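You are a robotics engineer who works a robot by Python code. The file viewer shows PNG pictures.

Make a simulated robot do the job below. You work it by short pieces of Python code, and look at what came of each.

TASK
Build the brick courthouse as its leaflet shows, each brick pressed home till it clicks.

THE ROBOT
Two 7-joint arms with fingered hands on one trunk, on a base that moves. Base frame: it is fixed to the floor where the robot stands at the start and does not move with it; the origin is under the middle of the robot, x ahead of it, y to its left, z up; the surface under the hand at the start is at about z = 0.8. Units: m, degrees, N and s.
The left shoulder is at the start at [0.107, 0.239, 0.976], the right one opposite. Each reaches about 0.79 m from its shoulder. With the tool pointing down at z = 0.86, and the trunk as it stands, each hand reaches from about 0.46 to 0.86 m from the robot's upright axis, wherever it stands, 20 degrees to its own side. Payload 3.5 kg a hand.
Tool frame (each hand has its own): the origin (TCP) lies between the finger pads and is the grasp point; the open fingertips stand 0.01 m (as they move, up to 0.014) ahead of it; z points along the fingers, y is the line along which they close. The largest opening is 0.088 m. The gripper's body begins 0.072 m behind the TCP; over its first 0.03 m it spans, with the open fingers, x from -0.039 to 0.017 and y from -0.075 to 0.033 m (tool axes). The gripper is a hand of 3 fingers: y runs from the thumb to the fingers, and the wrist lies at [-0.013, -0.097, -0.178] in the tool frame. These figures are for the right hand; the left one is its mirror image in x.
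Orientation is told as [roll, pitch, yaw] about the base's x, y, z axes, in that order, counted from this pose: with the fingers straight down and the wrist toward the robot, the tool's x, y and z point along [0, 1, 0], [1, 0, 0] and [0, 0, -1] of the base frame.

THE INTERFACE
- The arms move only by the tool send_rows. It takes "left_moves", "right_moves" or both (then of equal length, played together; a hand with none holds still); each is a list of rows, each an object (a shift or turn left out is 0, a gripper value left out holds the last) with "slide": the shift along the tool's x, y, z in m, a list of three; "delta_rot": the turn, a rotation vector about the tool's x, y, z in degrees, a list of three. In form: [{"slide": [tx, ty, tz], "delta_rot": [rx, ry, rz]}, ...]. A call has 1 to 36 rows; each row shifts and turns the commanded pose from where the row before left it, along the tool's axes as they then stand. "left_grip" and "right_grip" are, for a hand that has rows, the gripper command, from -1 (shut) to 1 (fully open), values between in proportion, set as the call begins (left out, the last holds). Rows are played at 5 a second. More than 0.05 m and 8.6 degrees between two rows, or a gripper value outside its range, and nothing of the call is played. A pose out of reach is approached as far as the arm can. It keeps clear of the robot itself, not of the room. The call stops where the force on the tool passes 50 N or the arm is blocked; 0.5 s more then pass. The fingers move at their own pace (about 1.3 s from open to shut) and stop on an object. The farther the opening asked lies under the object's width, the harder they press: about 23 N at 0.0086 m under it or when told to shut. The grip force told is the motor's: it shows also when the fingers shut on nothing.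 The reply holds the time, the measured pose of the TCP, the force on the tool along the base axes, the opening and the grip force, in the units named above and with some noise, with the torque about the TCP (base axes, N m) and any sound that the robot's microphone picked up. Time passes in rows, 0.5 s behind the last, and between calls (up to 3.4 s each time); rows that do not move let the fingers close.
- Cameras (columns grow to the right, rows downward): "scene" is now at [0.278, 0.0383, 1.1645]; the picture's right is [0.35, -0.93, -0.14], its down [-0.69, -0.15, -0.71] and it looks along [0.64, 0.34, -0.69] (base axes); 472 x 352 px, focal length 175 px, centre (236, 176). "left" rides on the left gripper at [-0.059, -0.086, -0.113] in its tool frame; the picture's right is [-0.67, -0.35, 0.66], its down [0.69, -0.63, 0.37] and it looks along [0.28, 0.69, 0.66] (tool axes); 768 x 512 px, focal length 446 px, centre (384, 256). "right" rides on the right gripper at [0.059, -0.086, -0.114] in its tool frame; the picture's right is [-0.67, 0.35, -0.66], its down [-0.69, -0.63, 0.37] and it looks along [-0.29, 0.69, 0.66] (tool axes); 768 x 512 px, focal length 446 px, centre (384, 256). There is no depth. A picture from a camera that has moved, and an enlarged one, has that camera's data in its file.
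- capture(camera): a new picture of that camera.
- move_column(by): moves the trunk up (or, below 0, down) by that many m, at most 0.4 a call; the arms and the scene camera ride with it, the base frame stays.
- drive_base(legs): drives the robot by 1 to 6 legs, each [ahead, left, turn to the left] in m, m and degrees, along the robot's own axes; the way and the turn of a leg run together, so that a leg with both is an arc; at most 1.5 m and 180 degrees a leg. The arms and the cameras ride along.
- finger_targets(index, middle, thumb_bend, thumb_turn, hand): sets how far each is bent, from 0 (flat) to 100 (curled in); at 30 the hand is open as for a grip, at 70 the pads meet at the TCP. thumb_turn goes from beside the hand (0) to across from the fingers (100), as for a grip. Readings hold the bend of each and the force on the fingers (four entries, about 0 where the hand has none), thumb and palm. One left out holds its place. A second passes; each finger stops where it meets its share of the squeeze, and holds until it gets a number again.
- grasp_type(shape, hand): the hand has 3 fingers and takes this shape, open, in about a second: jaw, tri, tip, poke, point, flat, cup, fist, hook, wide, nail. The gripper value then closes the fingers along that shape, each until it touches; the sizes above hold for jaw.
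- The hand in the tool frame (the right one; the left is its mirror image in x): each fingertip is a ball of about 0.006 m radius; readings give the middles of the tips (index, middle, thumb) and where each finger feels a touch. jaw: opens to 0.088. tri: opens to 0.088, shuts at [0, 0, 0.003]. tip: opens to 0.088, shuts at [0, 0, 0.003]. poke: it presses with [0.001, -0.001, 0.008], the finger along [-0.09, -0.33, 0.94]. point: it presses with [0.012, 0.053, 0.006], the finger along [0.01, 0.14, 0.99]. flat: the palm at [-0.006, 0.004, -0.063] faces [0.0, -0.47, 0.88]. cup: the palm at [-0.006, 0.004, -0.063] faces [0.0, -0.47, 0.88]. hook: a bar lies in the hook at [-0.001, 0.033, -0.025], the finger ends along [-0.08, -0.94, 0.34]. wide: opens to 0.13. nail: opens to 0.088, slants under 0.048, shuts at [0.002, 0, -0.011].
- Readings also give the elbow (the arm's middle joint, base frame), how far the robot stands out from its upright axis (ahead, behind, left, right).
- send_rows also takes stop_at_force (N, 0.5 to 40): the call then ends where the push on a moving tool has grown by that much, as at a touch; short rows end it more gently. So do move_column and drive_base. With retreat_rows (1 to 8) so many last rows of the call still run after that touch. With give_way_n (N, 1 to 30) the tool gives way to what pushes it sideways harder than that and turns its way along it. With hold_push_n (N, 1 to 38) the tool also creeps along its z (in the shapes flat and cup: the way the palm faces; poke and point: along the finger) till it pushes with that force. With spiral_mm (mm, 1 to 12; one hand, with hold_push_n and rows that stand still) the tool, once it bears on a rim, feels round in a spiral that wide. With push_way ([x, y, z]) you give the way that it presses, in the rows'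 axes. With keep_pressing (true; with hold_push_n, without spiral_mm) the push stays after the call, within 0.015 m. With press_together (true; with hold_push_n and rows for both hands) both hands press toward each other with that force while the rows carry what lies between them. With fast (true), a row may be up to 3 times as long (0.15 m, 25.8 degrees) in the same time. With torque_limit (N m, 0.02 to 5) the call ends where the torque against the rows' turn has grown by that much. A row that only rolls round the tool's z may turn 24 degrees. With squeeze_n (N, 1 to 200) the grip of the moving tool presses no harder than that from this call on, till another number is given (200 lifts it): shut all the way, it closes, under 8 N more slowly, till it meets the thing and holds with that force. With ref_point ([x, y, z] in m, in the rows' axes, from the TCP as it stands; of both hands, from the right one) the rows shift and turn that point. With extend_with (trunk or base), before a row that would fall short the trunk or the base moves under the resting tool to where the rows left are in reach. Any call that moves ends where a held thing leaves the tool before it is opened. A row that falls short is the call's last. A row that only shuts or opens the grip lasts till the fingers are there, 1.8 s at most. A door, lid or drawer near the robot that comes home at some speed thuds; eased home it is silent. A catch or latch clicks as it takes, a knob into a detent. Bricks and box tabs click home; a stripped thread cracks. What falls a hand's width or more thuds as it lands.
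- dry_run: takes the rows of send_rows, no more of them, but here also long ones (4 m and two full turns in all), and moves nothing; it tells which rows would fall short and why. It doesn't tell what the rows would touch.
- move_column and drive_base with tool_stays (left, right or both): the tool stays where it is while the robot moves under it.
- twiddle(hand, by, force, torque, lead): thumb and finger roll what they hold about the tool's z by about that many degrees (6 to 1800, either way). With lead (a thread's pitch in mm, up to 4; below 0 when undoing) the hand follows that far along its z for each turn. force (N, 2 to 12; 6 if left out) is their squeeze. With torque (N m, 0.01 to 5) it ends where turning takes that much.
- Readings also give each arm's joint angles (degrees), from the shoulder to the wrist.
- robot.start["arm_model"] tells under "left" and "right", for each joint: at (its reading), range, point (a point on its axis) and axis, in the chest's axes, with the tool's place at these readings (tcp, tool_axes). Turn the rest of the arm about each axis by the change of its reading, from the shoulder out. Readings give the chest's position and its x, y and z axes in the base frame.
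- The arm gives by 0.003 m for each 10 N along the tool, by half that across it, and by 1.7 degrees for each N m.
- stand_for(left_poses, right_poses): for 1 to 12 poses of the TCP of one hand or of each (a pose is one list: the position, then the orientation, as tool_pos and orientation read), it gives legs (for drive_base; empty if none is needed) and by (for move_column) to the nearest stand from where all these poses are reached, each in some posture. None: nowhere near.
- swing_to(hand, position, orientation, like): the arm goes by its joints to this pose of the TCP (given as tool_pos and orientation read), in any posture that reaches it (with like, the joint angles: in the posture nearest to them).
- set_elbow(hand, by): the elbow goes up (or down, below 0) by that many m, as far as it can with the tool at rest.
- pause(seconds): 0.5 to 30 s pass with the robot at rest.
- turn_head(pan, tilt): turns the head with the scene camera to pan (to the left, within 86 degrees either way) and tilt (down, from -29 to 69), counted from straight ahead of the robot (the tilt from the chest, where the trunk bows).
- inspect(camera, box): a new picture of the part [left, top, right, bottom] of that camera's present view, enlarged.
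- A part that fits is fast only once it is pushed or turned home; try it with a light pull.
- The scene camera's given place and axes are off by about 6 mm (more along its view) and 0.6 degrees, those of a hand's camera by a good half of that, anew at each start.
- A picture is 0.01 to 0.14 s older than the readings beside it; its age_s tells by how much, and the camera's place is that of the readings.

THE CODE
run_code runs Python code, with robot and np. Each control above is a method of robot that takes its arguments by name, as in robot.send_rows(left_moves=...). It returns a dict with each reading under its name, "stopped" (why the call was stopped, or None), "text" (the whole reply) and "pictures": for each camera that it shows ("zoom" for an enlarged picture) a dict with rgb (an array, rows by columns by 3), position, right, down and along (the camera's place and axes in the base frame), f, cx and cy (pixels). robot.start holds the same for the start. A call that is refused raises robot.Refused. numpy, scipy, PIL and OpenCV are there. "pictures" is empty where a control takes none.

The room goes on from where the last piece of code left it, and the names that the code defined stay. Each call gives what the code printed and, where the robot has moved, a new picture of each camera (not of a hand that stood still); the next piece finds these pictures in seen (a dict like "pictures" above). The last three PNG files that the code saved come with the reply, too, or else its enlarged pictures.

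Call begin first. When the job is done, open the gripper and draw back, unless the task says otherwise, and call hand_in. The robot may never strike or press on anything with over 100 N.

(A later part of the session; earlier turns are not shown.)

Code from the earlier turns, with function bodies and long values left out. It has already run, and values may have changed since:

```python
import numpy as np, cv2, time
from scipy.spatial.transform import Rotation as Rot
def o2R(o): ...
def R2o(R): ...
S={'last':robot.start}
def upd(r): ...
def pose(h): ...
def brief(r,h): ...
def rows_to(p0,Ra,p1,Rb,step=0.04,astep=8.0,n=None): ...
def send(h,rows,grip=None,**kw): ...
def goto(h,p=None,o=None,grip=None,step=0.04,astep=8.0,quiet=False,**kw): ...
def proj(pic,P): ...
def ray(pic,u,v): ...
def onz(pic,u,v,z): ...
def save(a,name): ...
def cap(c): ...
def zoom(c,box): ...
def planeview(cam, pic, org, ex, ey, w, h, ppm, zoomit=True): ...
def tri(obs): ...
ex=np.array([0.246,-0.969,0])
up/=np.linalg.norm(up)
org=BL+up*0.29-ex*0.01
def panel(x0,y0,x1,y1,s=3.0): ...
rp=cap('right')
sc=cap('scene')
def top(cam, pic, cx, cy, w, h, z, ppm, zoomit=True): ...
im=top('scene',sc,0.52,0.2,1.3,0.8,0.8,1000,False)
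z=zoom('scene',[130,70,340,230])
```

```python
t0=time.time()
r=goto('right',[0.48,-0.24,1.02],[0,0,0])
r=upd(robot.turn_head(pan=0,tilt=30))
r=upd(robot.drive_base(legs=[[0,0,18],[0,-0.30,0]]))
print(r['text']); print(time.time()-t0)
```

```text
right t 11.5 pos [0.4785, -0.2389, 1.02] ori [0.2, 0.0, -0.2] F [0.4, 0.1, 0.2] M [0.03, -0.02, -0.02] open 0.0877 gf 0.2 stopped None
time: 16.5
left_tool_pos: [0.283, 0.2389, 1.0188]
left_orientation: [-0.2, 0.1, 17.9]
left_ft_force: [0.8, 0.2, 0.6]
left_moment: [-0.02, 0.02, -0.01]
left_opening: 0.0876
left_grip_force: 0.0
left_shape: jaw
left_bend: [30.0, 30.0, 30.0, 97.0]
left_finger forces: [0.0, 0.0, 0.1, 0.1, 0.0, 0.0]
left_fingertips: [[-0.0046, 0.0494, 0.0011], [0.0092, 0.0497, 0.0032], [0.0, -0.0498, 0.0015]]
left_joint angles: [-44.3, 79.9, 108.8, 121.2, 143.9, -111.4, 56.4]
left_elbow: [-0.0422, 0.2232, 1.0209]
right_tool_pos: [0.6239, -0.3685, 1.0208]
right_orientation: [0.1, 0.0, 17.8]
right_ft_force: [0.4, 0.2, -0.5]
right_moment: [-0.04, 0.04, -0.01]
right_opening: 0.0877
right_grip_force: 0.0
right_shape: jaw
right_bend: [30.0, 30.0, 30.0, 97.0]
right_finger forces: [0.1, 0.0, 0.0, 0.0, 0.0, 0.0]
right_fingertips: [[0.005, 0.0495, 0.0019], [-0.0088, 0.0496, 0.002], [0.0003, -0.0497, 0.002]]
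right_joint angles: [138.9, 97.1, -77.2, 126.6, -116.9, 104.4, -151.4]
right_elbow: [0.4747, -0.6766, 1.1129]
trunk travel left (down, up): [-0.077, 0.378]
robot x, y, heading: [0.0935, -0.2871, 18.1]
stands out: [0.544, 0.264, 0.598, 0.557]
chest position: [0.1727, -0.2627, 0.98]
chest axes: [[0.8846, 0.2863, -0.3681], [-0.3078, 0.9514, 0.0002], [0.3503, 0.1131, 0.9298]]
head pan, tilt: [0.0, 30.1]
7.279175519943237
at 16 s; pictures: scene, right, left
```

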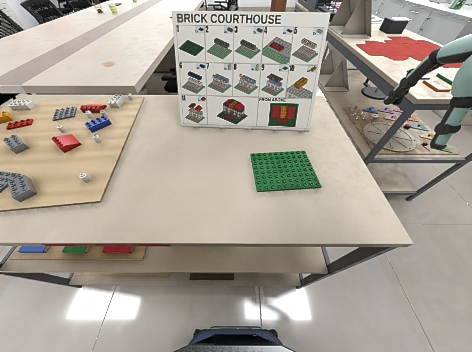

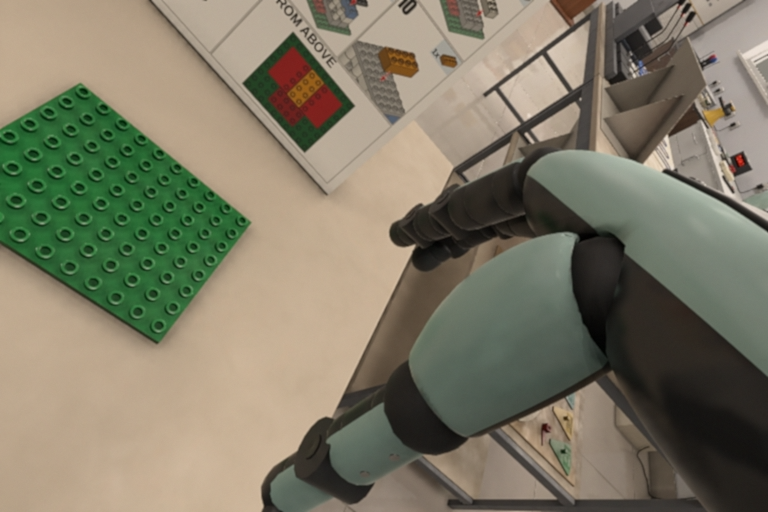

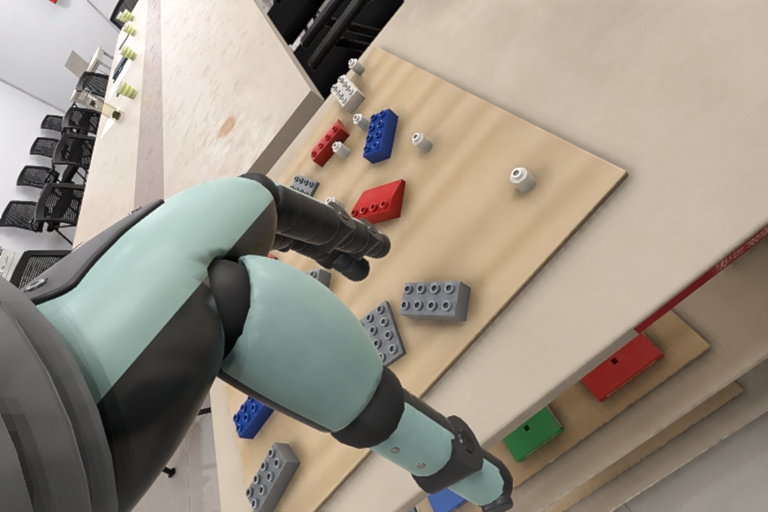

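```python
sc=seen['scene']
C=[onz(sc,*uv,0.806) for uv in [(251,153),(304.5,149.5),(320.5,187),(256.5,191)]]
print(np.array(C)); print(np.mean(C,0))
def dry(h,p,o):
    p0,Ra=pose(h)
    rows=rows_to(p0,Ra,np.array(p),o2R(o),n=4)
    r=robot.dry_run(**{h+'_moves':rows}); return r
for yaw in [24,-66,114,-100,70]:
    print(yaw,dry('left',[0.68,-0.225,0.83],[0,0,yaw])['text'])
for yaw in [24,-66,114]:
    print('R',yaw,dry('right',[0.68,-0.225,0.83],[0,0,yaw])['text'])
```

```text
[[ 0.7121 -0.1327  0.806 ]
 [ 0.7735 -0.2759  0.806 ]
 [ 0.6505 -0.3228  0.806 ]
 [ 0.5916 -0.1782  0.806 ]]
[ 0.682  -0.2274  0.806 ]
24 left hand would fall short: row 3, 4 (row 3: joint 2 at its end (1 is at the shoulder); short by 0.104 m and 1.0 degrees; another posture of the arm reaches the last pose; with extend_with the robot looks for a place from which the rows are in reach)
left fingertips at the last pose, as now bent (base frame): [[0.726, -0.21, 0.828], [0.721, -0.196, 0.827], [0.633, -0.245, 0.829]]
-66 every row is in reach
left fingertips at the last pose, as now bent (base frame): [[0.694, -0.272, 0.828], [0.707, -0.267, 0.827], [0.659, -0.179, 0.829]]
114 left hand would fall short: row 2, 3, 4 (row 2: joint 2, 7 at its end (1 is at the shoulder); short by 0.016 m and 2.0 degrees; no clear posture reaches the last pose from here; it does with the base 0.071 m ahead and -0.071 to the left; it does with the tool turned by [-27.0, -12.0, 0.0] degrees about the base axes; with extend_with the robot looks for a place from which the rows are in reach)
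left fingertips at the last pose, as now bent (base frame): [[0.663, -0.178, 0.828], [0.65, -0.183, 0.827], [0.699, -0.271, 0.829]]
-100 every row is in reach
left fingertips at the last pose, as now bent (base frame): [[0.665, -0.272, 0.828], [0.679, -0.276, 0.827], [0.688, -0.176, 0.829]]
70 left hand would fall short: row 3, 4 (row 3: joint 2 at its end (1 is at the shoulder); short by 0.146 m and 12.0 degrees; no clear posture reaches the last pose from here; it does with the base 0.0 m ahead and -0.1 to the left; it does with the tool turned by [-5.0, -14.0, 0.0] degrees about the base axes; with extend_with the robot looks for a place from which the rows are in reach)
left fingertips at the last pose, as now bent (base frame): [[0.7, -0.181, 0.828], [0.688, -0.175, 0.827], [0.662, -0.272, 0.829]]
R 24 every row is in reach
right fingertips at the last pose, as now bent (base frame): [[0.723, -0.2, 0.828], [0.729, -0.213, 0.827], [0.634, -0.245, 0.829]]
R -66 every row is in reach
right fingertips at the last pose, as now bent (base frame): [[0.704, -0.267, 0.828], [0.692, -0.274, 0.827], [0.66, -0.179, 0.829]]
R 114 right hand would fall short: row 2, 3, 4 (row 2: joint 7 at its end (1 is at the shoulder); short by 0.036 m and 14.0 degrees; another posture of the arm reaches the last pose; with extend_with the robot looks for a place from which the rows are in reach)
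right fingertips at the last pose, as now bent (base frame): [[0.656, -0.182, 0.828], [0.668, -0.175, 0.827], [0.7, -0.27, 0.829]]
at 16 s; pictures: scene
```

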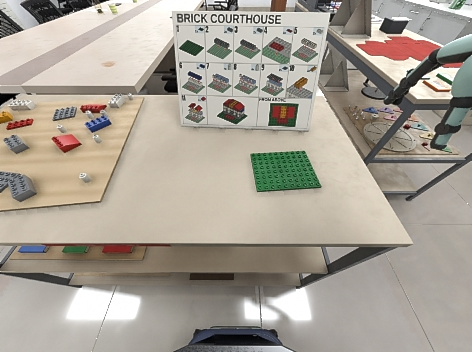

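```python
r=upd(robot.drive_base(legs=[[0,-0.25,0]]))
print(r['robot x, y, heading'])
for yaw in [24,-66,-100,60]:
    print(yaw,dry('left',[0.68,-0.225,0.83],[0,0,yaw])['text'].split('\n')[0])
r=goto('left',[0.64,-0.20,0.95],[0,0,24])
r=upd(robot.turn_head(pan=15,tilt=28))
print(r['text'])
```

```text
[0.1665, -0.5237, 18.0]
24 every row is in reach
-66 every row is in reach
-100 every row is in reach
60 left hand would fall short: row 4 (row 4: joint 2 at its end (1 is at the shoulder); short by 0.085 m and 8.0 degrees; another posture of the arm reaches the last pose; with extend_with the robot looks for a place from which the rows are in reach)
left t 20.6 pos [0.6388, -0.2029, 0.949] ori [0.1, 0.3, 23.9] F [0.5, -1.0, -0.8] M [-0.01, 0.0, 0.01] open 0.0876 gf 0.0 stopped None
time: 21.7
left_tool_pos: [0.6388, -0.2029, 0.9494]
left_orientation: [0.1, 0.1, 23.9]
left_ft_force: [-0.1, 0.8, 0.3]
left_moment: [0.01, 0.01, 0.01]
left_opening: 0.0876
left_grip_force: 0.0
left_shape: jaw
left_bend: [30.0, 30.0, 30.0, 97.0]
left_finger forces: [0.1, 0.0, 0.0, 0.0, 0.1, 0.1]
left_fingertips: [[-0.0046, 0.0494, 0.0011], [0.0092, 0.0497, 0.0032], [0.0, -0.0498, 0.0015]]
left_joint angles: [-43.0, 142.2, 90.9, 111.7, 112.2, -95.7, 105.1]
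left_elbow: [0.336, -0.0326, 1.1141]
right_tool_pos: [0.6997, -0.604, 1.02]
right_orientation: [0.2, -0.1, 17.8]
right_ft_force: [0.9, 0.2, 0.1]
right_moment: [0.03, -0.02, -0.02]
right_opening: 0.0877
right_grip_force: 0.1
right_shape: jaw
right_bend: [30.0, 30.0, 30.0, 97.0]
right_finger forces: [0.0, 0.0, 0.0, 0.0, 0.1, 0.0]
right_fingertips: [[0.005, 0.0495, 0.0019], [-0.0088, 0.0496, 0.002], [0.0003, -0.0497, 0.002]]
right_joint angles: [139.5, 97.2, -76.9, 126.6, -116.9, 105.2, -151.7]
right_elbow: [0.5489, -0.915, 1.1106]
trunk travel left (down, up): [-0.077, 0.378]
robot x, y, heading: [0.1665, -0.5234, 18.1]
stands out: [0.609, 0.263, 0.483, 0.557]
chest position: [0.2504, -0.4978, 0.9787]
chest axes: [[0.8827, 0.2862, -0.3727], [-0.3082, 0.9513, 0.0003], [0.3546, 0.1146, 0.928]]
head pan, tilt: [15.0, 28.0]
at 22 s; pictures: scene, right, left
```

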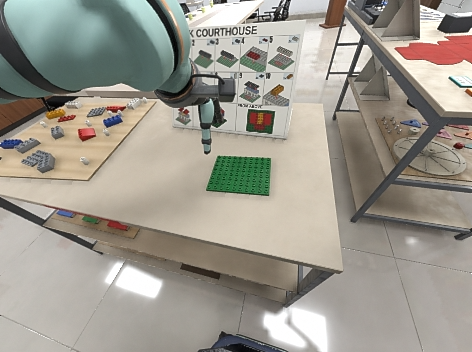

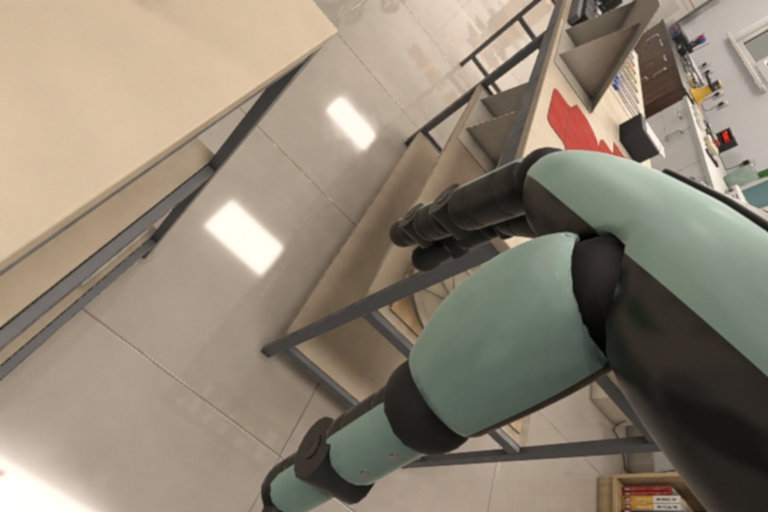

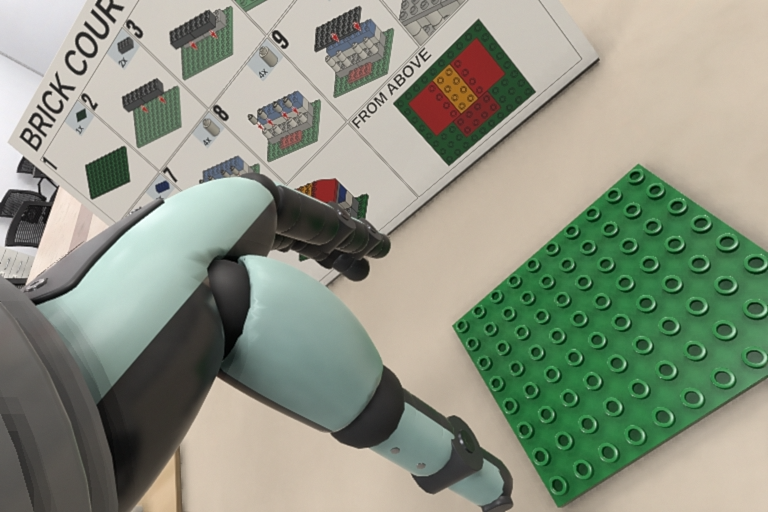

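```python
src3=r'''
from scipy.optimize import least_squares
AM=robot.start['arm_model']
def fk_chest(h,q):
    m=AM[h]; R=np.eye(3); t=np.zeros(3); pts=[]
    for i in range(7):
        a=np.array(m['axis'][i]);p=np.array(m['point'][i])
        pts.append(R@p+t)
        Ri=Rot.from_rotvec(a/np.linalg.norm(a)*np.radians(q[i]-m['at'][i])).as_matrix()
        t=t+R@(p-Ri@p); R=R@Ri
    return R@np.array(m['tcp'])+t, R@np.array(m['tool_axes']).T, np.array(pts)
def fk(h,q,dz=0):
    r=S['last']; Cc=np.array(r['chest axes']).T; c=np.array(r['chest position'])+[0,0,dz]
    p,R,pts=fk_chest(h,q); return Cc@p+c, Cc@R, pts@Cc.T+c
def ik(h,p,o,q0,dz=0,w=1e-4):
    rg=np.array(AM[h]['range']); Rt=o2R(o); mid=rg.mean(1); half=(rg[:,1]-rg[:,0])/2
    def f(q):
        pp,R,_=fk(h,q,dz)
        return np.r_[pp-p,0.2*Rot.from_matrix(R@Rt.T).as_rotvec(),w*((q-mid)/half)**3]
    s=least_squares(f,np.clip(q0,rg[:,0]+1,rg[:,1]-1),bounds=(rg[:,0],rg[:,1]),x_scale=50,max_nfev=80)
    return s.x,np.linalg.norm(s.fun[:6]),np.min(np.minimum(s.x-rg[:,0],rg[:,1]-s.x))
'''
open('lib2.py','w').write(src3); exec(src3)
q=S['last']['left_joint angles']; print(fk('left',q)[0], fk('left',q)[2])
rng=np.random.default_rng(0); rg=np.array(AM['left']['range'])
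for dz in [0,0.15]:
  for yaw in [24,-66]:
    sols=[]
    for k in range(14):
        x,e,m=ik('left',np.array([0.68,-0.225,0.84]),[0,0,yaw],rng.uniform(rg[:,0],rg[:,1]),dz,w=3e-3)
        if e<2e-3 and not any(np.abs(x-s).max()<15 for s in sols):
            sols.append(x); print(dz,yaw,x.round(0),round(m),fk('left',x,dz)[2][3].round(3))
z=zoom('left',[520,330,700,450])
```

```text
[ 0.6357 -0.2056  0.9539] [[ 0.2298 -0.3242  0.9657]
 [ 0.1993 -0.2649  0.9756]
 [ 0.2326 -0.1917  1.0166]
 [ 0.3351 -0.0348  1.1175]
 [ 0.4142 -0.0874  1.1316]
 [ 0.5418 -0.234   1.1315]
 [ 0.572  -0.2204  1.0876]]
0 24 [ 128.   66.  -99.  118. -137.   84. -111.] 26 [ 0.411 -0.039  1.096]
0 24 [  69.  -17.   14.  116.   33. -155.   60.] 6 [ 0.451 -0.327  0.775]
0 24 [ 109.   65.  -75.  118.   92. -100.  118.] 26 [ 0.417 -0.021  1.031]
0 -66 [ 81.  57. -36.  95. 128. -97.  -3.] 36 [ 0.408 -0.017  0.918]
0 -66 [103.  69. -72.  96. -80.  70. 121.] 48 [ 0.395 -0.003  1.015]
0 -66 [143. -13. 131.  95.  57. 128.   4.] 10 [ 0.506 -0.373  1.071]
0 -66 [ 151.   55. -147.   95. -161.  -46.  -76.] 0 [ 0.413 -0.097  1.173]
0.15 24 [  64.   45.  -46.  113.   63. -112.  107.] 31 [ 0.389 -0.051  0.966]
0.15 24 [ 114.   55. -110.  114. -156.   73.  -90.] 8 [ 0.454 -0.053  1.177]
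0.15 24 [  58.   38.  -36.  113.  161.  118. -158.] 3 [ 0.379 -0.075  0.929]
0.15 -66 [ 58.   1.  19.  91. 146. 156.  46.] 8 [ 0.417 -0.227  0.884]
0.15 -66 [ 64.  47. -34.  91. 111. -87. -18.] 53 [ 0.383 -0.039  0.977]
0.15 -66 [ 82.  61. -66.  92. -91.  61. 118.] 52 [ 0.397 -0.009  1.068]
0.15 -66 [ 131.   47. -146.   91. -148.  -33. -104.] 1 [ 0.471 -0.098  1.238]
at 22 s; pictures: 055_zoom.png
```

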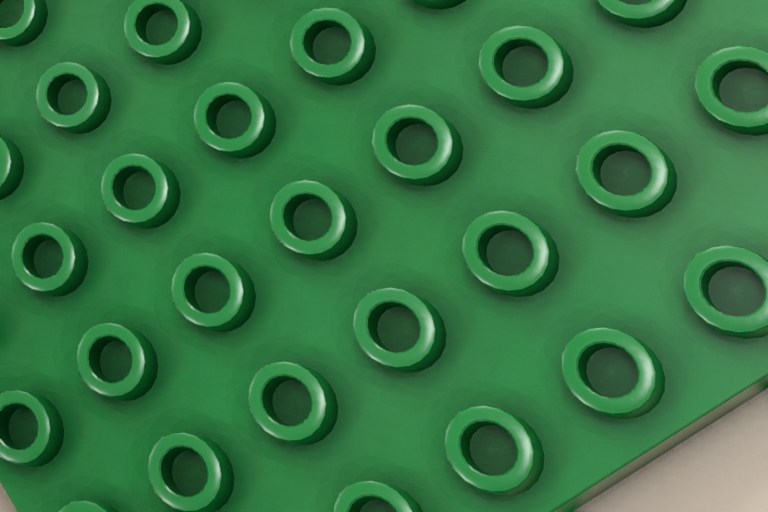

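```python
r=goto('left',[0.57,-0.20,1.0],[0,0,0])
r=upd(robot.move_column(by=0.15)); brief(r,'left'); print(r['chest position'],r['chest axes'])
x,e,m=ik('left',np.array([0.57,-0.20,1.12]),[0,0,0],np.array([64,45,-46,113,63,-112,107.]),w=3e-3); print(x,e,m)
try:
    r=upd(robot.swing_to(hand='left',position=[0.57,-0.20,1.12],orientation=[0,0,0],like=[float(a) for a in x]))
    print(r['text'])
except robot.Refused as ex_: print(ex_)
```

```text
left t 23.4 pos [0.5691, -0.1996, 1.0015] ori [-0.1, -0.1, 0.2] F [0.1, 0.8, 0.7] M [0.02, -0.02, -0.02] open 0.0876 gf 0.0 stopped None
left t 25.8 pos [0.5711, -0.198, 1.1511] ori [0.1, 0.1, 0.0] F [0.5, 0.2, 0.4] M [0.01, 0.02, -0.02] open 0.0876 gf 0.0 stopped None
[0.1844, -0.5178, 1.1489] [[0.9417, 0.3051, -0.1419], [-0.3082, 0.9513, 0.0002], [0.1351, 0.0436, 0.9899]]
[ 96.9929  79.9749 -62.5536 119.5927 109.7935 -86.0985  73.5636] 1.2356571610893272e-05 24.407317855476066
time: 28.9
left_tool_pos: [0.569, -0.2008, 1.1204]
left_orientation: [0.1, 0.2, -0.1]
left_ft_force: [-0.1, 0.3, 0.2]
left_moment: [-0.02, 0.0, -0.01]
left_opening: 0.0876
left_grip_force: 0.1
left_shape: jaw
left_bend: [30.0, 30.0, 30.0, 97.0]
left_finger forces: [0.0, 0.1, 0.1, 0.0, 0.2, 0.0]
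left_fingertips: [[-0.0046, 0.0494, 0.0011], [0.0092, 0.0497, 0.0032], [0.0, -0.0498, 0.0015]]
left_joint angles: [96.7, 79.8, -61.6, 120.0, 110.3, -87.2, 74.3]
left_elbow: [0.2603, -0.0014, 1.246]
right_tool_pos: [0.7002, -0.6038, 1.1702]
right_orientation: [0.2, 0.1, 17.7]
right_ft_force: [0.0, 0.3, -0.1]
right_moment: [-0.02, 0.0, 0.02]
right_opening: 0.0877
right_grip_force: 0.0
right_shape: jaw
right_bend: [30.0, 30.0, 30.0, 97.0]
right_finger forces: [0.0, 0.0, 0.0, 0.0, 0.1, 0.1]
right_fingertips: [[0.005, 0.0495, 0.0019], [-0.0088, 0.0496, 0.002], [0.0003, -0.0497, 0.002]]
right_joint angles: [105.2, 85.5, -64.3, 116.6, -123.8, 100.0, -153.0]
right_elbow: [0.5243, -0.9107, 1.271]
trunk travel left (down, up): [-0.227, 0.228]
robot x, y, heading: [0.1665, -0.5234, 18.1]
stands out: [0.546, 0.264, 0.532, 0.544]
chest position: [0.1835, -0.518, 1.1497]
chest axes: [[0.9418, 0.3052, -0.1407], [-0.3082, 0.9513, 0.0001], [0.1339, 0.0432, 0.9901]]
head pan, tilt: [15.0, 28.0]
at 29 s; pictures: scene, right, left
```

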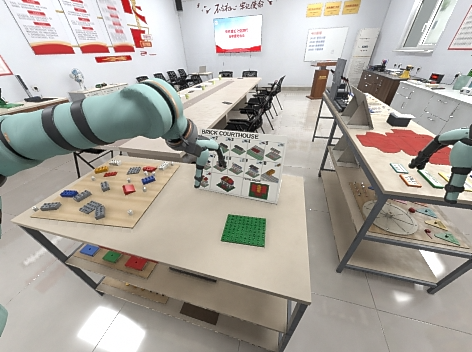

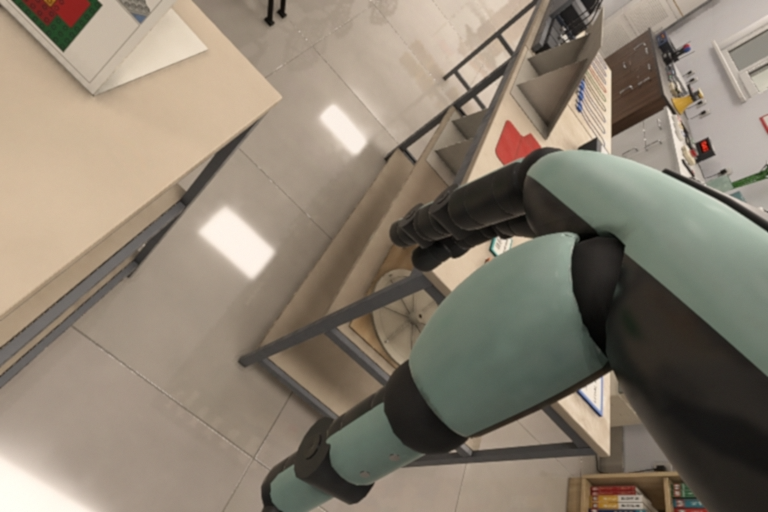

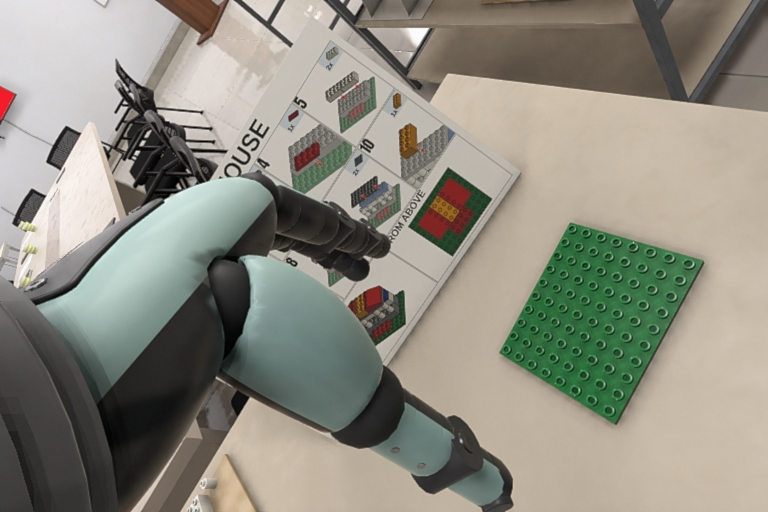

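```python
r=goto('left',[0.66,-0.22,0.95],[0,0,10])
upd(robot.pause(seconds=0.5))
for k in range(4):
    t0=time.time(); r=robot.capture(camera='left'); p=r['pictures']['left']
    print(round(time.time()-t0,2),r.get('time'),r.get('left_tool_pos'),p['position'],p['along'],p['right'],p['age_s'])
print(r.keys())
for k in range(3):
    r=upd(robot.pause(seconds=0.5)); brief(r,'left'); p=cap('left'); print(p['position'],p['along'],p['right'])
print(r['left_joint angles'])
```

```text
left t 30.4 pos [0.6616, -0.2191, 0.9484] ori [0.1, -0.1, 10.1] F [0.1, 0.0, 0.4] M [0.02, 0.0, 0.02] open 0.0876 gf 0.1 stopped None
1.73 None None [ 0.5884 -0.2944  1.0624] [ 0.6359  0.4036 -0.6578] [-0.2251 -0.7182 -0.6584] 0.034
0.88 None None [ 0.5884 -0.2944  1.0624] [ 0.6359  0.4036 -0.6578] [-0.2251 -0.7182 -0.6584] 0.034
0.71 None None [ 0.5884 -0.2944  1.0624] [ 0.6359  0.4036 -0.6578] [-0.2251 -0.7182 -0.6584] 0.034
0.69 None None [ 0.5884 -0.2944  1.0624] [ 0.6359  0.4036 -0.6578] [-0.2251 -0.7182 -0.6584] 0.034
dict_keys(['stopped', 'text', 'taken', 'pictures'])
left t 31.4 pos [0.6618, -0.219, 0.9487] ori [0.0, -0.2, 10.1] F [0.7, -0.3, 0.2] M [-0.01, 0.01, -0.01] open 0.0876 gf 0.0 stopped None
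[ 0.5881 -0.2943  1.0626] [ 0.6362  0.4038 -0.6574] [-0.2247 -0.7181 -0.6585]
left t 31.9 pos [0.6618, -0.219, 0.9487] ori [0.0, -0.2, 10.1] F [-0.1, -0.9, 0.3] M [0.0, 0.01, 0.01] open 0.0876 gf 0.0 stopped None
[ 0.588  -0.2944  1.0627] [ 0.6363  0.4037 -0.6574] [-0.2247 -0.7181 -0.6585]
left t 32.4 pos [0.6618, -0.219, 0.9487] ori [0.0, -0.2, 10.1] F [0.0, 0.2, 0.5] M [-0.02, -0.04, 0.06] open 0.0876 gf 0.0 stopped None
[ 0.5881 -0.2944  1.0627] [ 0.6362  0.4038 -0.6574] [-0.2247 -0.7181 -0.6585]
[82.1, 57.9, -71.5, 106.5, 76.7, -79.8, 88.8]
at 32 s; pictures: scene, left
```

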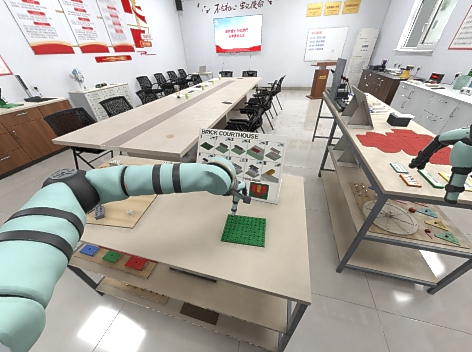

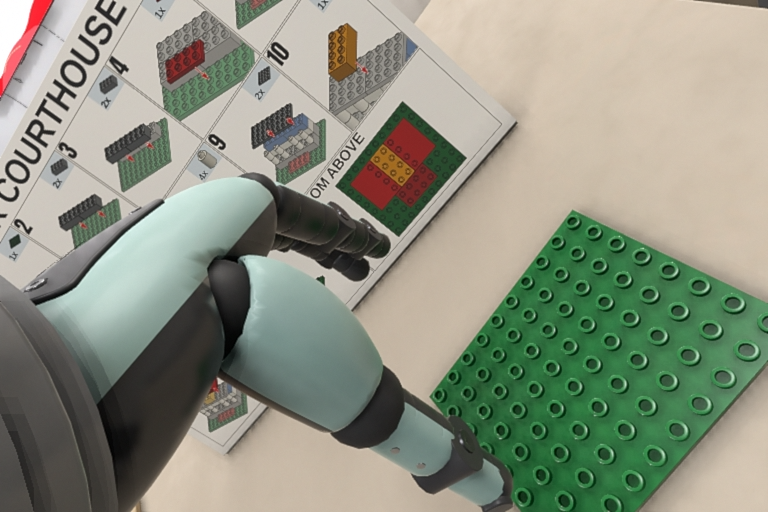

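```python
import pickle
def snap(c='left'):
    r=upd(robot.pause(seconds=0.5)); p=dict(cap(c)); 
    if c in('left','right'): p['tcp']=np.array(r[c+'_tool_pos']); p['ori']=r[c+'_orientation']
    return p
CAL=[snap()]
poses=[([0.65,-0.21,0.90],[0,0,24]),([0.64,-0.19,0.87],[0,0,30]),([0.66,-0.20,0.88],[0,15,10]),([0.67,-0.19,0.90],[15,0,-10]),([0.68,-0.18,0.89],[0,0,-30]),([0.70,-0.18,0.88],[0,0,-66]),([0.71,-0.18,0.92],[-15,0,-85]),([0.69,-0.17,0.93],[-10,15,-45]),([0.66,-0.18,0.95],[-20,10,0]),([0.65,-0.19,0.88],[0,-12,15])]
t0=time.time()
for p,o in poses:
    r=goto('left',p,o); CAL.append(snap())
print(time.time()-t0)
pickle.dump(CAL,open('cal.pkl','wb'))
save(np.vstack([np.hstack([cv2.resize(CAL[k]['rgb'],(384,256)) for k in ks]) for ks in ([0,1,2,3],[4,5,6,7],[8,9,10,10])]),'a.png')
```

```text
left t 33.7 pos [0.6501, -0.2119, 0.9003] ori [-0.2, 0.1, 23.9] F [0.1, -0.4, 0.1] M [-0.01, 0.02, 0.01] open 0.0876 gf 0.2 stopped None
left t 35.0 pos [0.639, -0.1878, 0.8709] ori [0.1, 0.0, 30.2] F [-0.2, 1.1, 0.6] M [-0.02, -0.01, 0.0] open 0.0876 gf 0.1 stopped None
left t 36.9 pos [0.6595, -0.2011, 0.8784] ori [-0.2, 14.9, 10.2] F [0.0, 0.3, -0.6] M [-0.05, 0.01, 0.0] open 0.0876 gf 0.0 stopped None
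left t 38.6 pos [0.6709, -0.1911, 0.901] ori [15.2, 0.3, -10.6] F [-0.1, 0.2, 0.4] M [-0.01, 0.02, -0.02] open 0.0876 gf 0.0 stopped None
left t 40.4 pos [0.6799, -0.1789, 0.8902] ori [-0.4, -0.4, -30.0] F [0.4, 0.6, 0.5] M [-0.02, -0.01, -0.01] open 0.0876 gf 0.0 stopped None
left t 42.3 pos [0.7017, -0.1805, 0.8801] ori [0.2, 0.0, -66.6] F [0.0, 0.1, -0.3] M [0.05, 0.01, 0.01] open 0.0876 gf 0.1 stopped None
left t 43.9 pos [0.7063, -0.1789, 0.9003] ori [-8.1, 0.7, -76.0] F [0.5, -0.6, 0.5] M [-0.02, -0.02, -0.01] open 0.0876 gf 0.1 stopped None
left t 45.9 pos [0.6884, -0.17, 0.9312] ori [-9.8, 15.1, -45.0] F [-0.5, -0.3, -0.6] M [0.02, 0.0, 0.05] open 0.0876 gf 0.0 stopped None
left t 48.3 pos [0.6593, -0.1798, 0.949] ori [-20.2, 9.6, -0.1] F [-0.3, 0.5, -0.8] M [-0.01, 0.0, 0.02] open 0.0876 gf 0.0 stopped None
left t 50.2 pos [0.646, -0.1914, 0.8787] ori [-0.2, -11.7, 15.3] F [-0.5, 0.6, -0.3] M [-0.03, 0.0, -0.01] open 0.0876 gf 0.0 stopped None
42.47915267944336
at 51 s; pictures: scene, left, a.png
```

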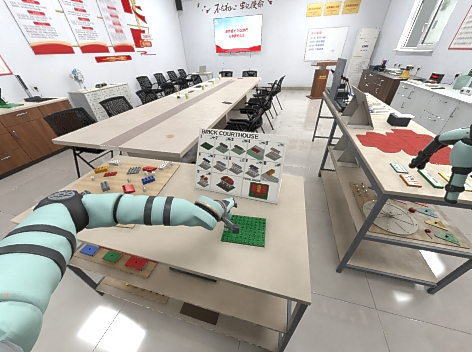

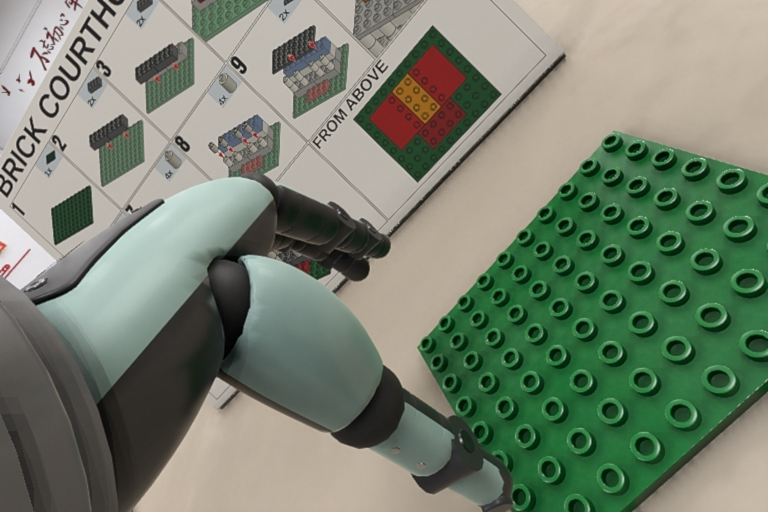

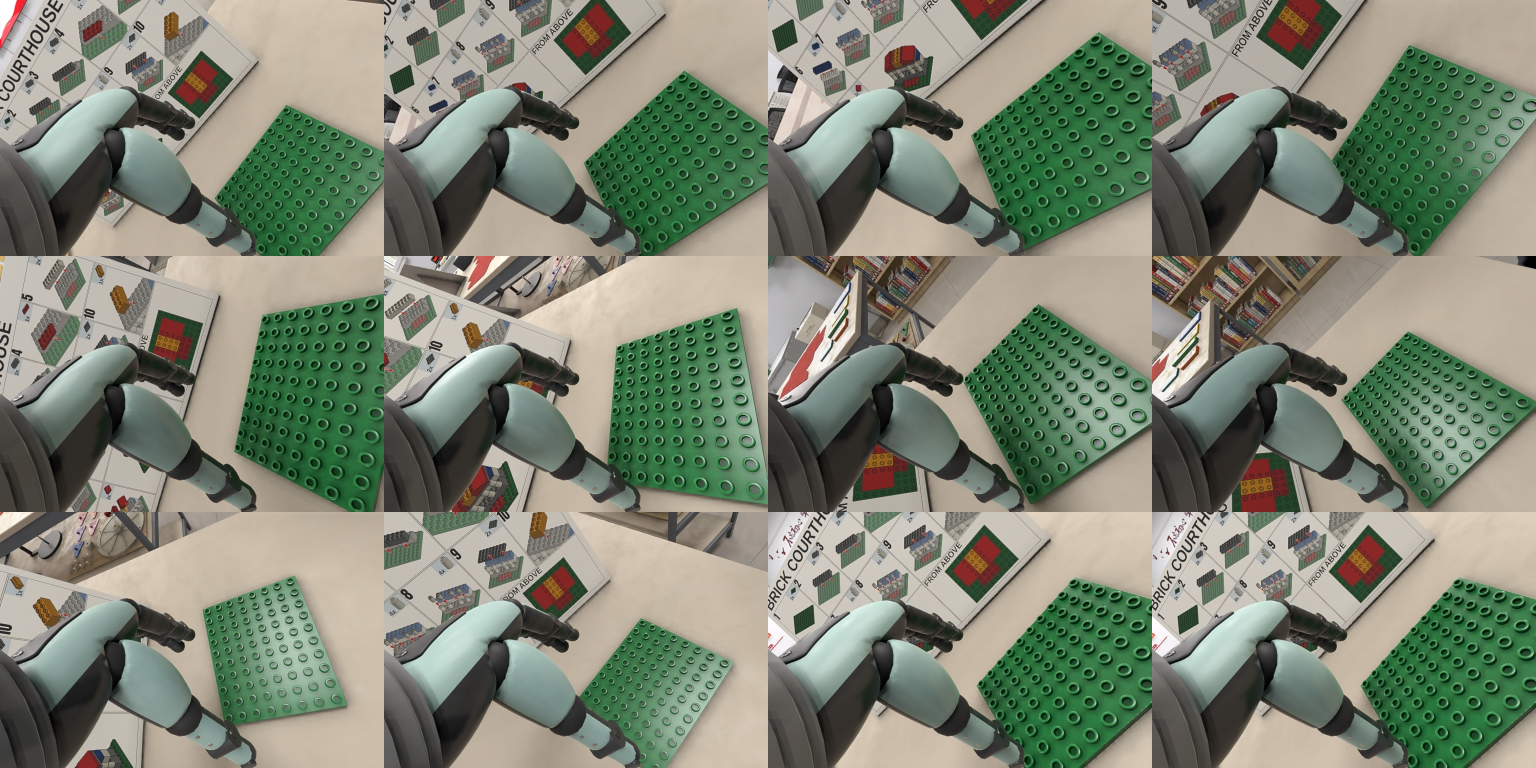

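```python
for c in CAL: print(c['tcp'],c['ori'])
def uv2(yaw):
    a=np.radians(yaw); return np.array([np.sin(a),-np.cos(a),0]),np.array([np.cos(a),np.sin(a),0])  # ei (right), ej (back)
def toprot(pic,c,yaw,w,h,ppm,cam=None):
    ei,ej=uv2(yaw); org=np.array(c)-ei*w/2+ej*h/2
    return planeview(cam,pic,org,ei,-ej,w,h,ppm,cam is not None)
ims=[toprot(CAL[k],[0.682,-0.227,0.811],23,0.19,0.16,4000) for k in (1,6,8,9)]
save(np.vstack([np.hstack(ims[:2]),np.hstack(ims[2:])]),'a.png')
```

```text
[ 0.6618 -0.219   0.9487] [0.0, -0.2, 10.1]
[ 0.6501 -0.212   0.9008] [-0.1, 0.1, 23.8]
[ 0.639  -0.1878  0.871 ] [0.1, 0.0, 30.1]
[ 0.6596 -0.201   0.8781] [-0.2, 14.9, 10.3]
[ 0.6708 -0.1907  0.901 ] [15.2, 0.3, -10.3]
[ 0.6798 -0.1793  0.8903] [-0.2, -0.3, -29.8]
[ 0.7019 -0.1802  0.8802] [0.3, 0.1, -66.4]
[ 0.7065 -0.1793  0.9003] [-8.1, 0.7, -76.0]
[ 0.6885 -0.1702  0.9309] [-9.9, 15.2, -45.2]
[ 0.6609 -0.18    0.9507] [-20.2, 9.6, 0.0]
[ 0.646  -0.1913  0.8786] [-0.2, -11.6, 15.2]
at 51 s; pictures: a.png
```

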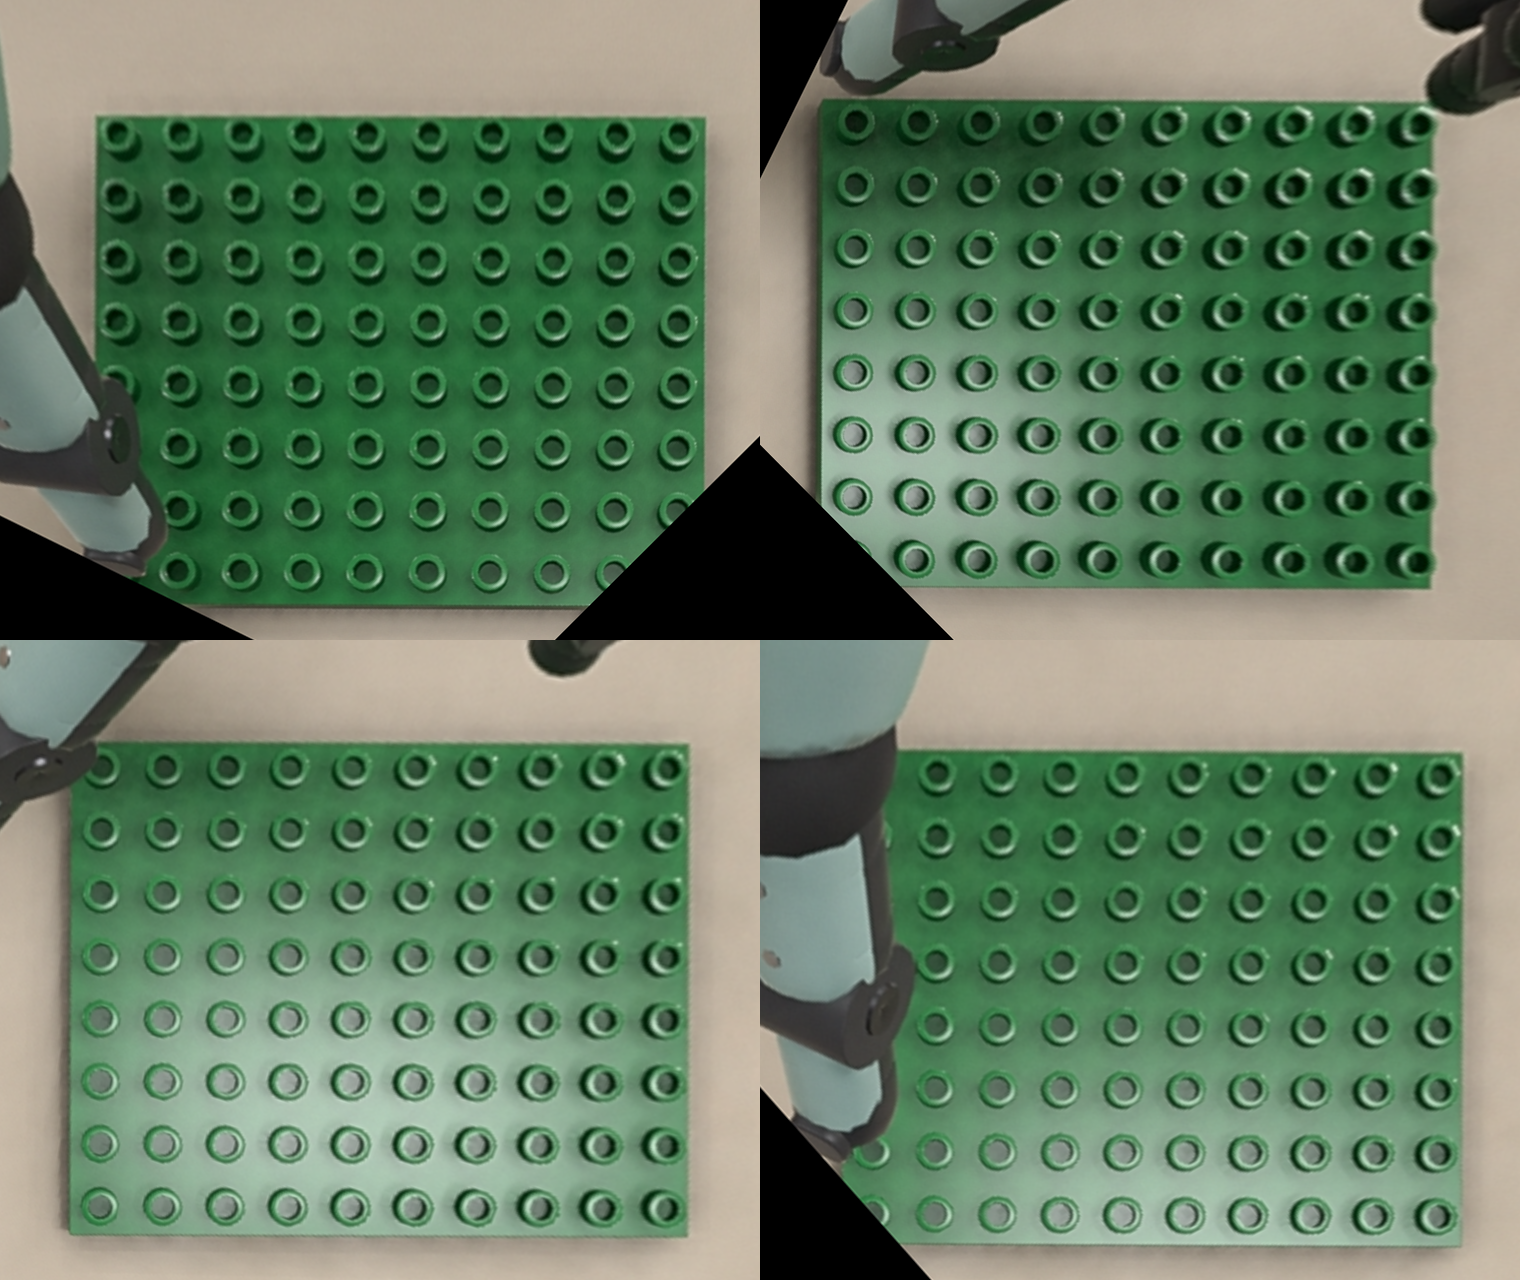

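```python
from scipy import ndimage as ndi
def ringscore(im,ppm,radii=(0.0028,0.0046),sig=1.2):
    g=cv2.GaussianBlur(np.sqrt(im.astype(np.float32)+5),(0,0),sig)
    gx=cv2.Sobel(g,cv2.CV_32F,1,0);gy=cv2.Sobel(g,cv2.CV_32F,0,1)
    a=(gx*gx).sum(2);b=(gx*gy).sum(2);c=(gy*gy).sum(2)
    m=np.sqrt(a+c)+1e-6; w=np.tanh(m/4.0)/(m*m)
    c2=(a-c)*w; s2=2*b*w
    R=int(max(radii)*ppm+5); yy,xx=np.mgrid[-R:R+1,-R:R+1].astype(np.float32); rr=np.hypot(xx,yy)+1e-6; th=np.arctan2(yy,xx)
    k=sum(np.exp(-0.5*((rr-r*ppm)/(0.00025*ppm))**2)/r for r in radii); k/=k.sum()
    return cv2.filter2D(c2,-1,(k*np.cos(2*th)).astype(np.float32))+cv2.filter2D(s2,-1,(k*np.sin(2*th)).astype(np.float32))
def peak(sc,x,y,R):
    x=int(round(x));y=int(round(y))
    if x-R<1 or y-R<1 or x+R>=sc.shape[1]-1 or y+R>=sc.shape[0]-1: return None
    w=sc[y-R:y+R+1,x-R:x+R+1]; iy,ix=np.unravel_index(w.argmax(),w.shape); X=x-R+ix;Y=y-R+iy
    dx=0.5*(sc[Y,X-1]-sc[Y,X+1])/(sc[Y,X-1]-2*sc[Y,X]+sc[Y,X+1]-1e-9); dy=0.5*(sc[Y-1,X]-sc[Y+1,X])/(sc[Y-1,X]-2*sc[Y,X]+sc[Y+1,X]-1e-9)
    return X+np.clip(dx,-.5,.5),Y+np.clip(dy,-.5,.5),sc[Y,X]
OBS=[];vis=[]
ei,ej=uv2(23); c0=np.array([0.682,-0.227,0.811]); W,H,ppm=0.19,0.16,4000
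for k,pic in enumerate(CAL):
    im=toprot(pic,c0,23,W,H,ppm); s=ringscore(im,ppm)
    # grid search
    best=None
    for dx in range(-36,37,2):
        for dy in range(-30,31,2):
            xs=(380+dx+62.4*(np.arange(10)-4.5)).astype(int); ys=(335+dy+62.4*(np.arange(8)-3.5)).astype(int)
            v=ndi.maximum_filter(s,5)[np.ix_(ys,xs)].sum() if best is None else sm[np.ix_(ys,xs)].sum()
            if best is None: sm=ndi.maximum_filter(s,5)
            if best is None or v>best[0]: best=(v,dx,dy)
    _,dx,dy=best; im=im.copy(); n=0
    for i in range(10):
        for j in range(8):
            pk=peak(s,380+dx+62.4*(i-4.5),335+dy-62.4*(j-3.5),9)
            if pk and pk[2]>0.3:
                P=c0-ei*W/2+ej*H/2+ei*(pk[0]+.5)/ppm-ej*(pk[1]+.5)/ppm
                OBS.append((k,i,j,*proj(pic,P)[0],pk[2])); n+=1
                cv2.circle(im,(int(pk[0]),int(pk[1])),2,(255,0,0),-1)
    print(k,best,n); vis.append(im)
OBS=np.array(OBS)
save(np.vstack([np.hstack([vis[1],vis[6]]),np.hstack([vis[2],vis[9]])]),'a.png')
```

```text
0 (np.float32(56.534374), 20, 16) 73
1 (np.float32(59.04666), 18, 18) 76
2 (np.float32(57.1136), 16, 14) 72
3 (np.float32(57.890663), 16, 18) 77
4 (np.float32(60.798496), 8, 14) 76
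5 (np.float32(60.255035), 10, 10) 79
6 (np.float32(58.834106), -2, 6) 79
7 (np.float32(56.622105), -6, 12) 80
8 (np.float32(54.17935), 0, 14) 80
9 (np.float32(49.102142), 18, 20) 73
10 (np.float32(57.97265), 16, 8) 72
at 51 s; pictures: a.png
```

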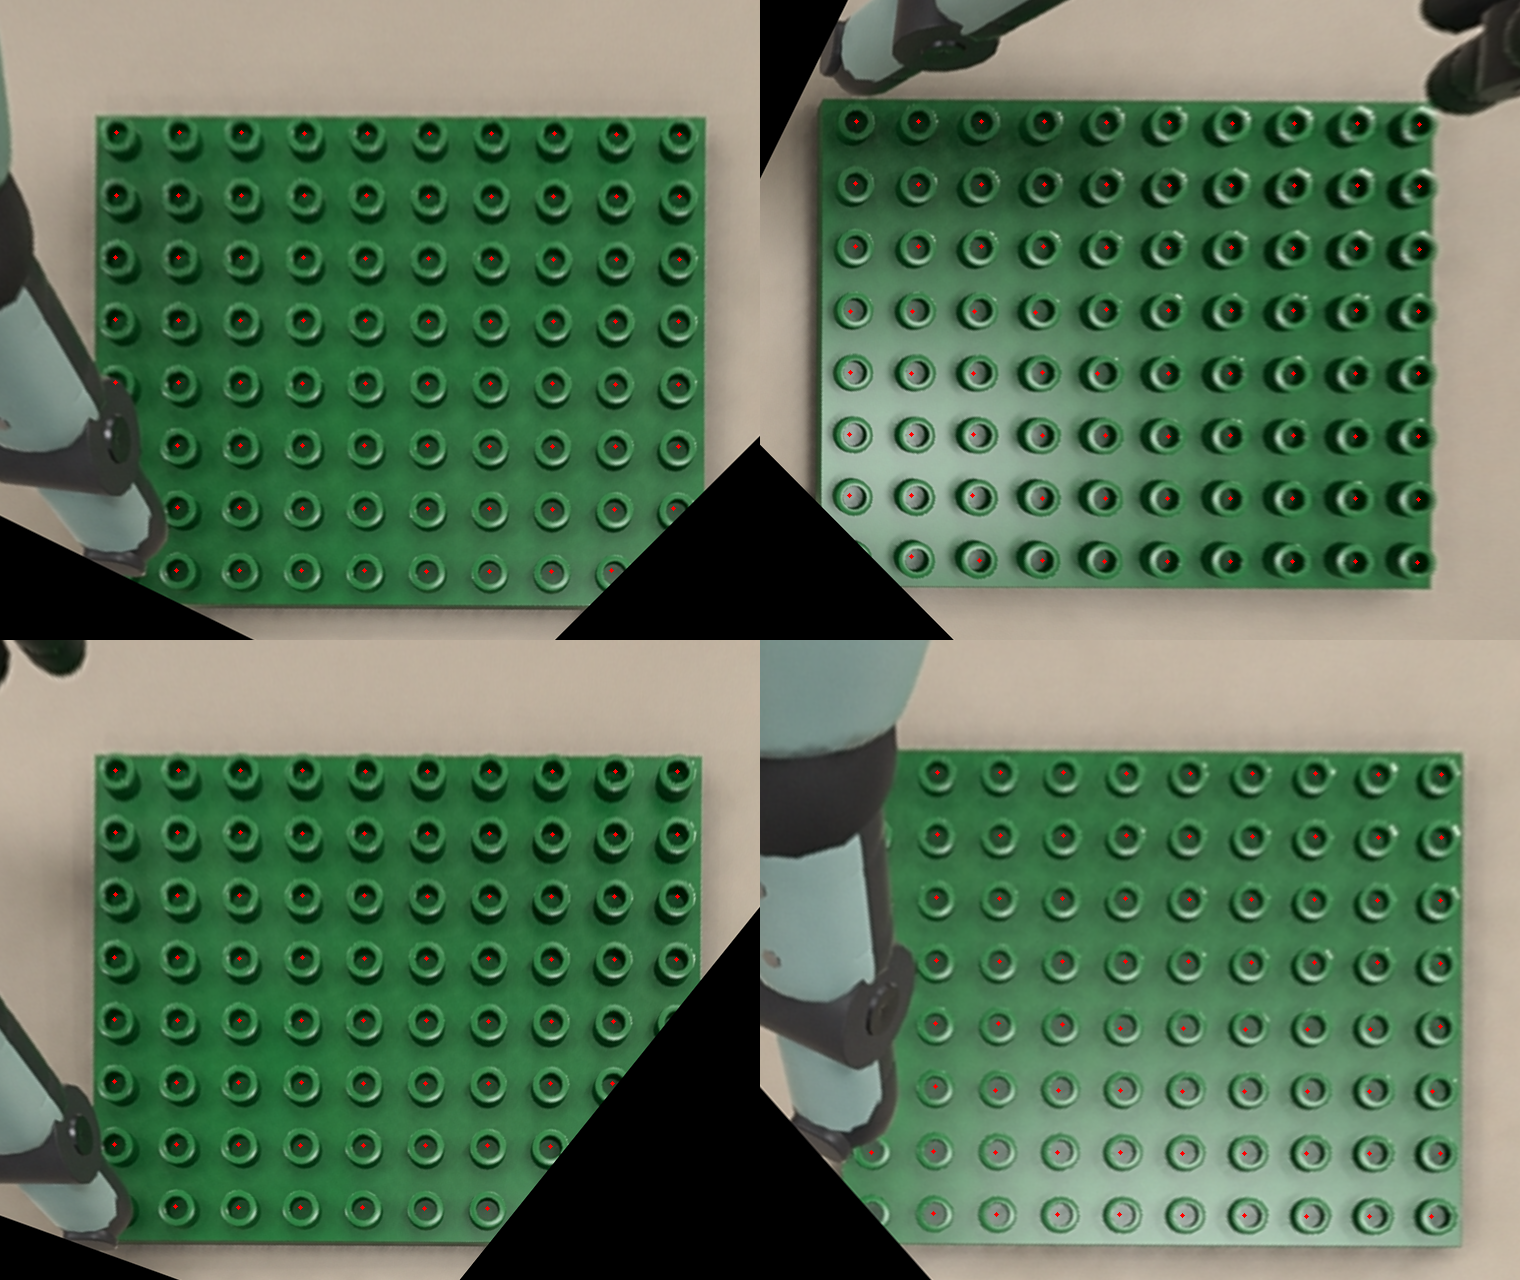

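```python
def corr(pic,d):
    Rc=np.array([pic['right'],pic['down'],pic['along']]).T
    U,_,Vt=np.linalg.svd(Rc); Rc=U@Vt
    R2=Rc@Rot.from_rotvec(d[:3]).as_matrix(); q=dict(pic)
    q['position']=pic['position']+Rc@d[3:6]; q['right'],q['down'],q['along']=R2.T
    if len(d)>6: q['f']=pic['f']*(1+d[6])
    return q
def resid(x,mode=0):
    d=x[:6]; c=x[6:9]; yaw=x[9]; pitch=x[10]
    if mode>=1: d=np.r_[d,x[11]]
    ei,ej=uv2(yaw); out=[]
    for k,pic in enumerate(CAL):
        o=OBS[OBS[:,0]==k]
        P=c+np.outer(o[:,1]-4.5,ei)*pitch+np.outer(o[:,2]-3.5,ej)*pitch
        uv=proj(corr(pic,d),P)
        if mode>=2:
            n=(uv-[384,256])/445.6; uv=[384,256]+445.6*n*(1+x[12]*(n**2).sum(1))[:,None]
        out.append(uv-o[:,3:5])
    return np.concatenate(out).ravel()
for mode in (0,1,2):
    x0=np.r_[np.zeros(6),0.682,-0.227,0.811,23,0.016,np.zeros(mode)]
    s=least_squares(resid,x0,loss='soft_l1',f_scale=0.3,x_scale='jac',args=(mode,))
    s=least_squares(resid,s.x,loss='cauchy',f_scale=0.3,x_scale='jac',args=(mode,))
    e=s.fun.reshape(-1,2)
    print(mode,'rot deg',np.degrees(s.x[:3]),'t mm',s.x[3:6]*1000,'plate',s.x[6:10],'pitch',s.x[10]*1000,s.x[11:],'med',np.median(np.linalg.norm(e,axis=1)))
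    if mode==0:
        X0=s.x.copy()
        for k in range(len(CAL)): print(k,np.median(e[OBS[:,0]==k],0))
```

```text
0 rot deg [0.4148 0.1251 0.9027] t mm [-4.6024 -1.3521 -5.5669] plate [ 0.6782 -0.2322  0.8113 21.6826] pitch 16.18000238884439 [] med 1.6138650783842794
0 [-0.185   0.3512]
1 [ 0.1141 -1.1975]
2 [ 0.0662 -0.0477]
3 [-0.5988  0.7539]
4 [-0.8385 -1.1002]
5 [1.9021 0.7081]
6 [-0.1459 -1.7709]
7 [-3.1623 -0.157 ]
8 [ 0.5072 -0.5099]
9 [-0.0659 -0.3824]
10 [2.5013 1.9404]
1 rot deg [0.4398 0.1068 0.9351] t mm [-4.5277 -1.2766 -5.1852] plate [ 0.6782 -0.2322  0.8113 21.6306] pitch 16.178970808071384 [-0.0023] med 1.6243177910251863
2 rot deg [ 0.5302 -0.089   1.1677] t mm [-4.0945 -1.5578 -2.4952] plate [ 0.6787 -0.2319  0.8111 21.41  ] pitch 16.24242956555534 [-0.0133 -0.0124] med 1.4340614451721692
at 51 s; pictures: none, as the robot has not moved
```

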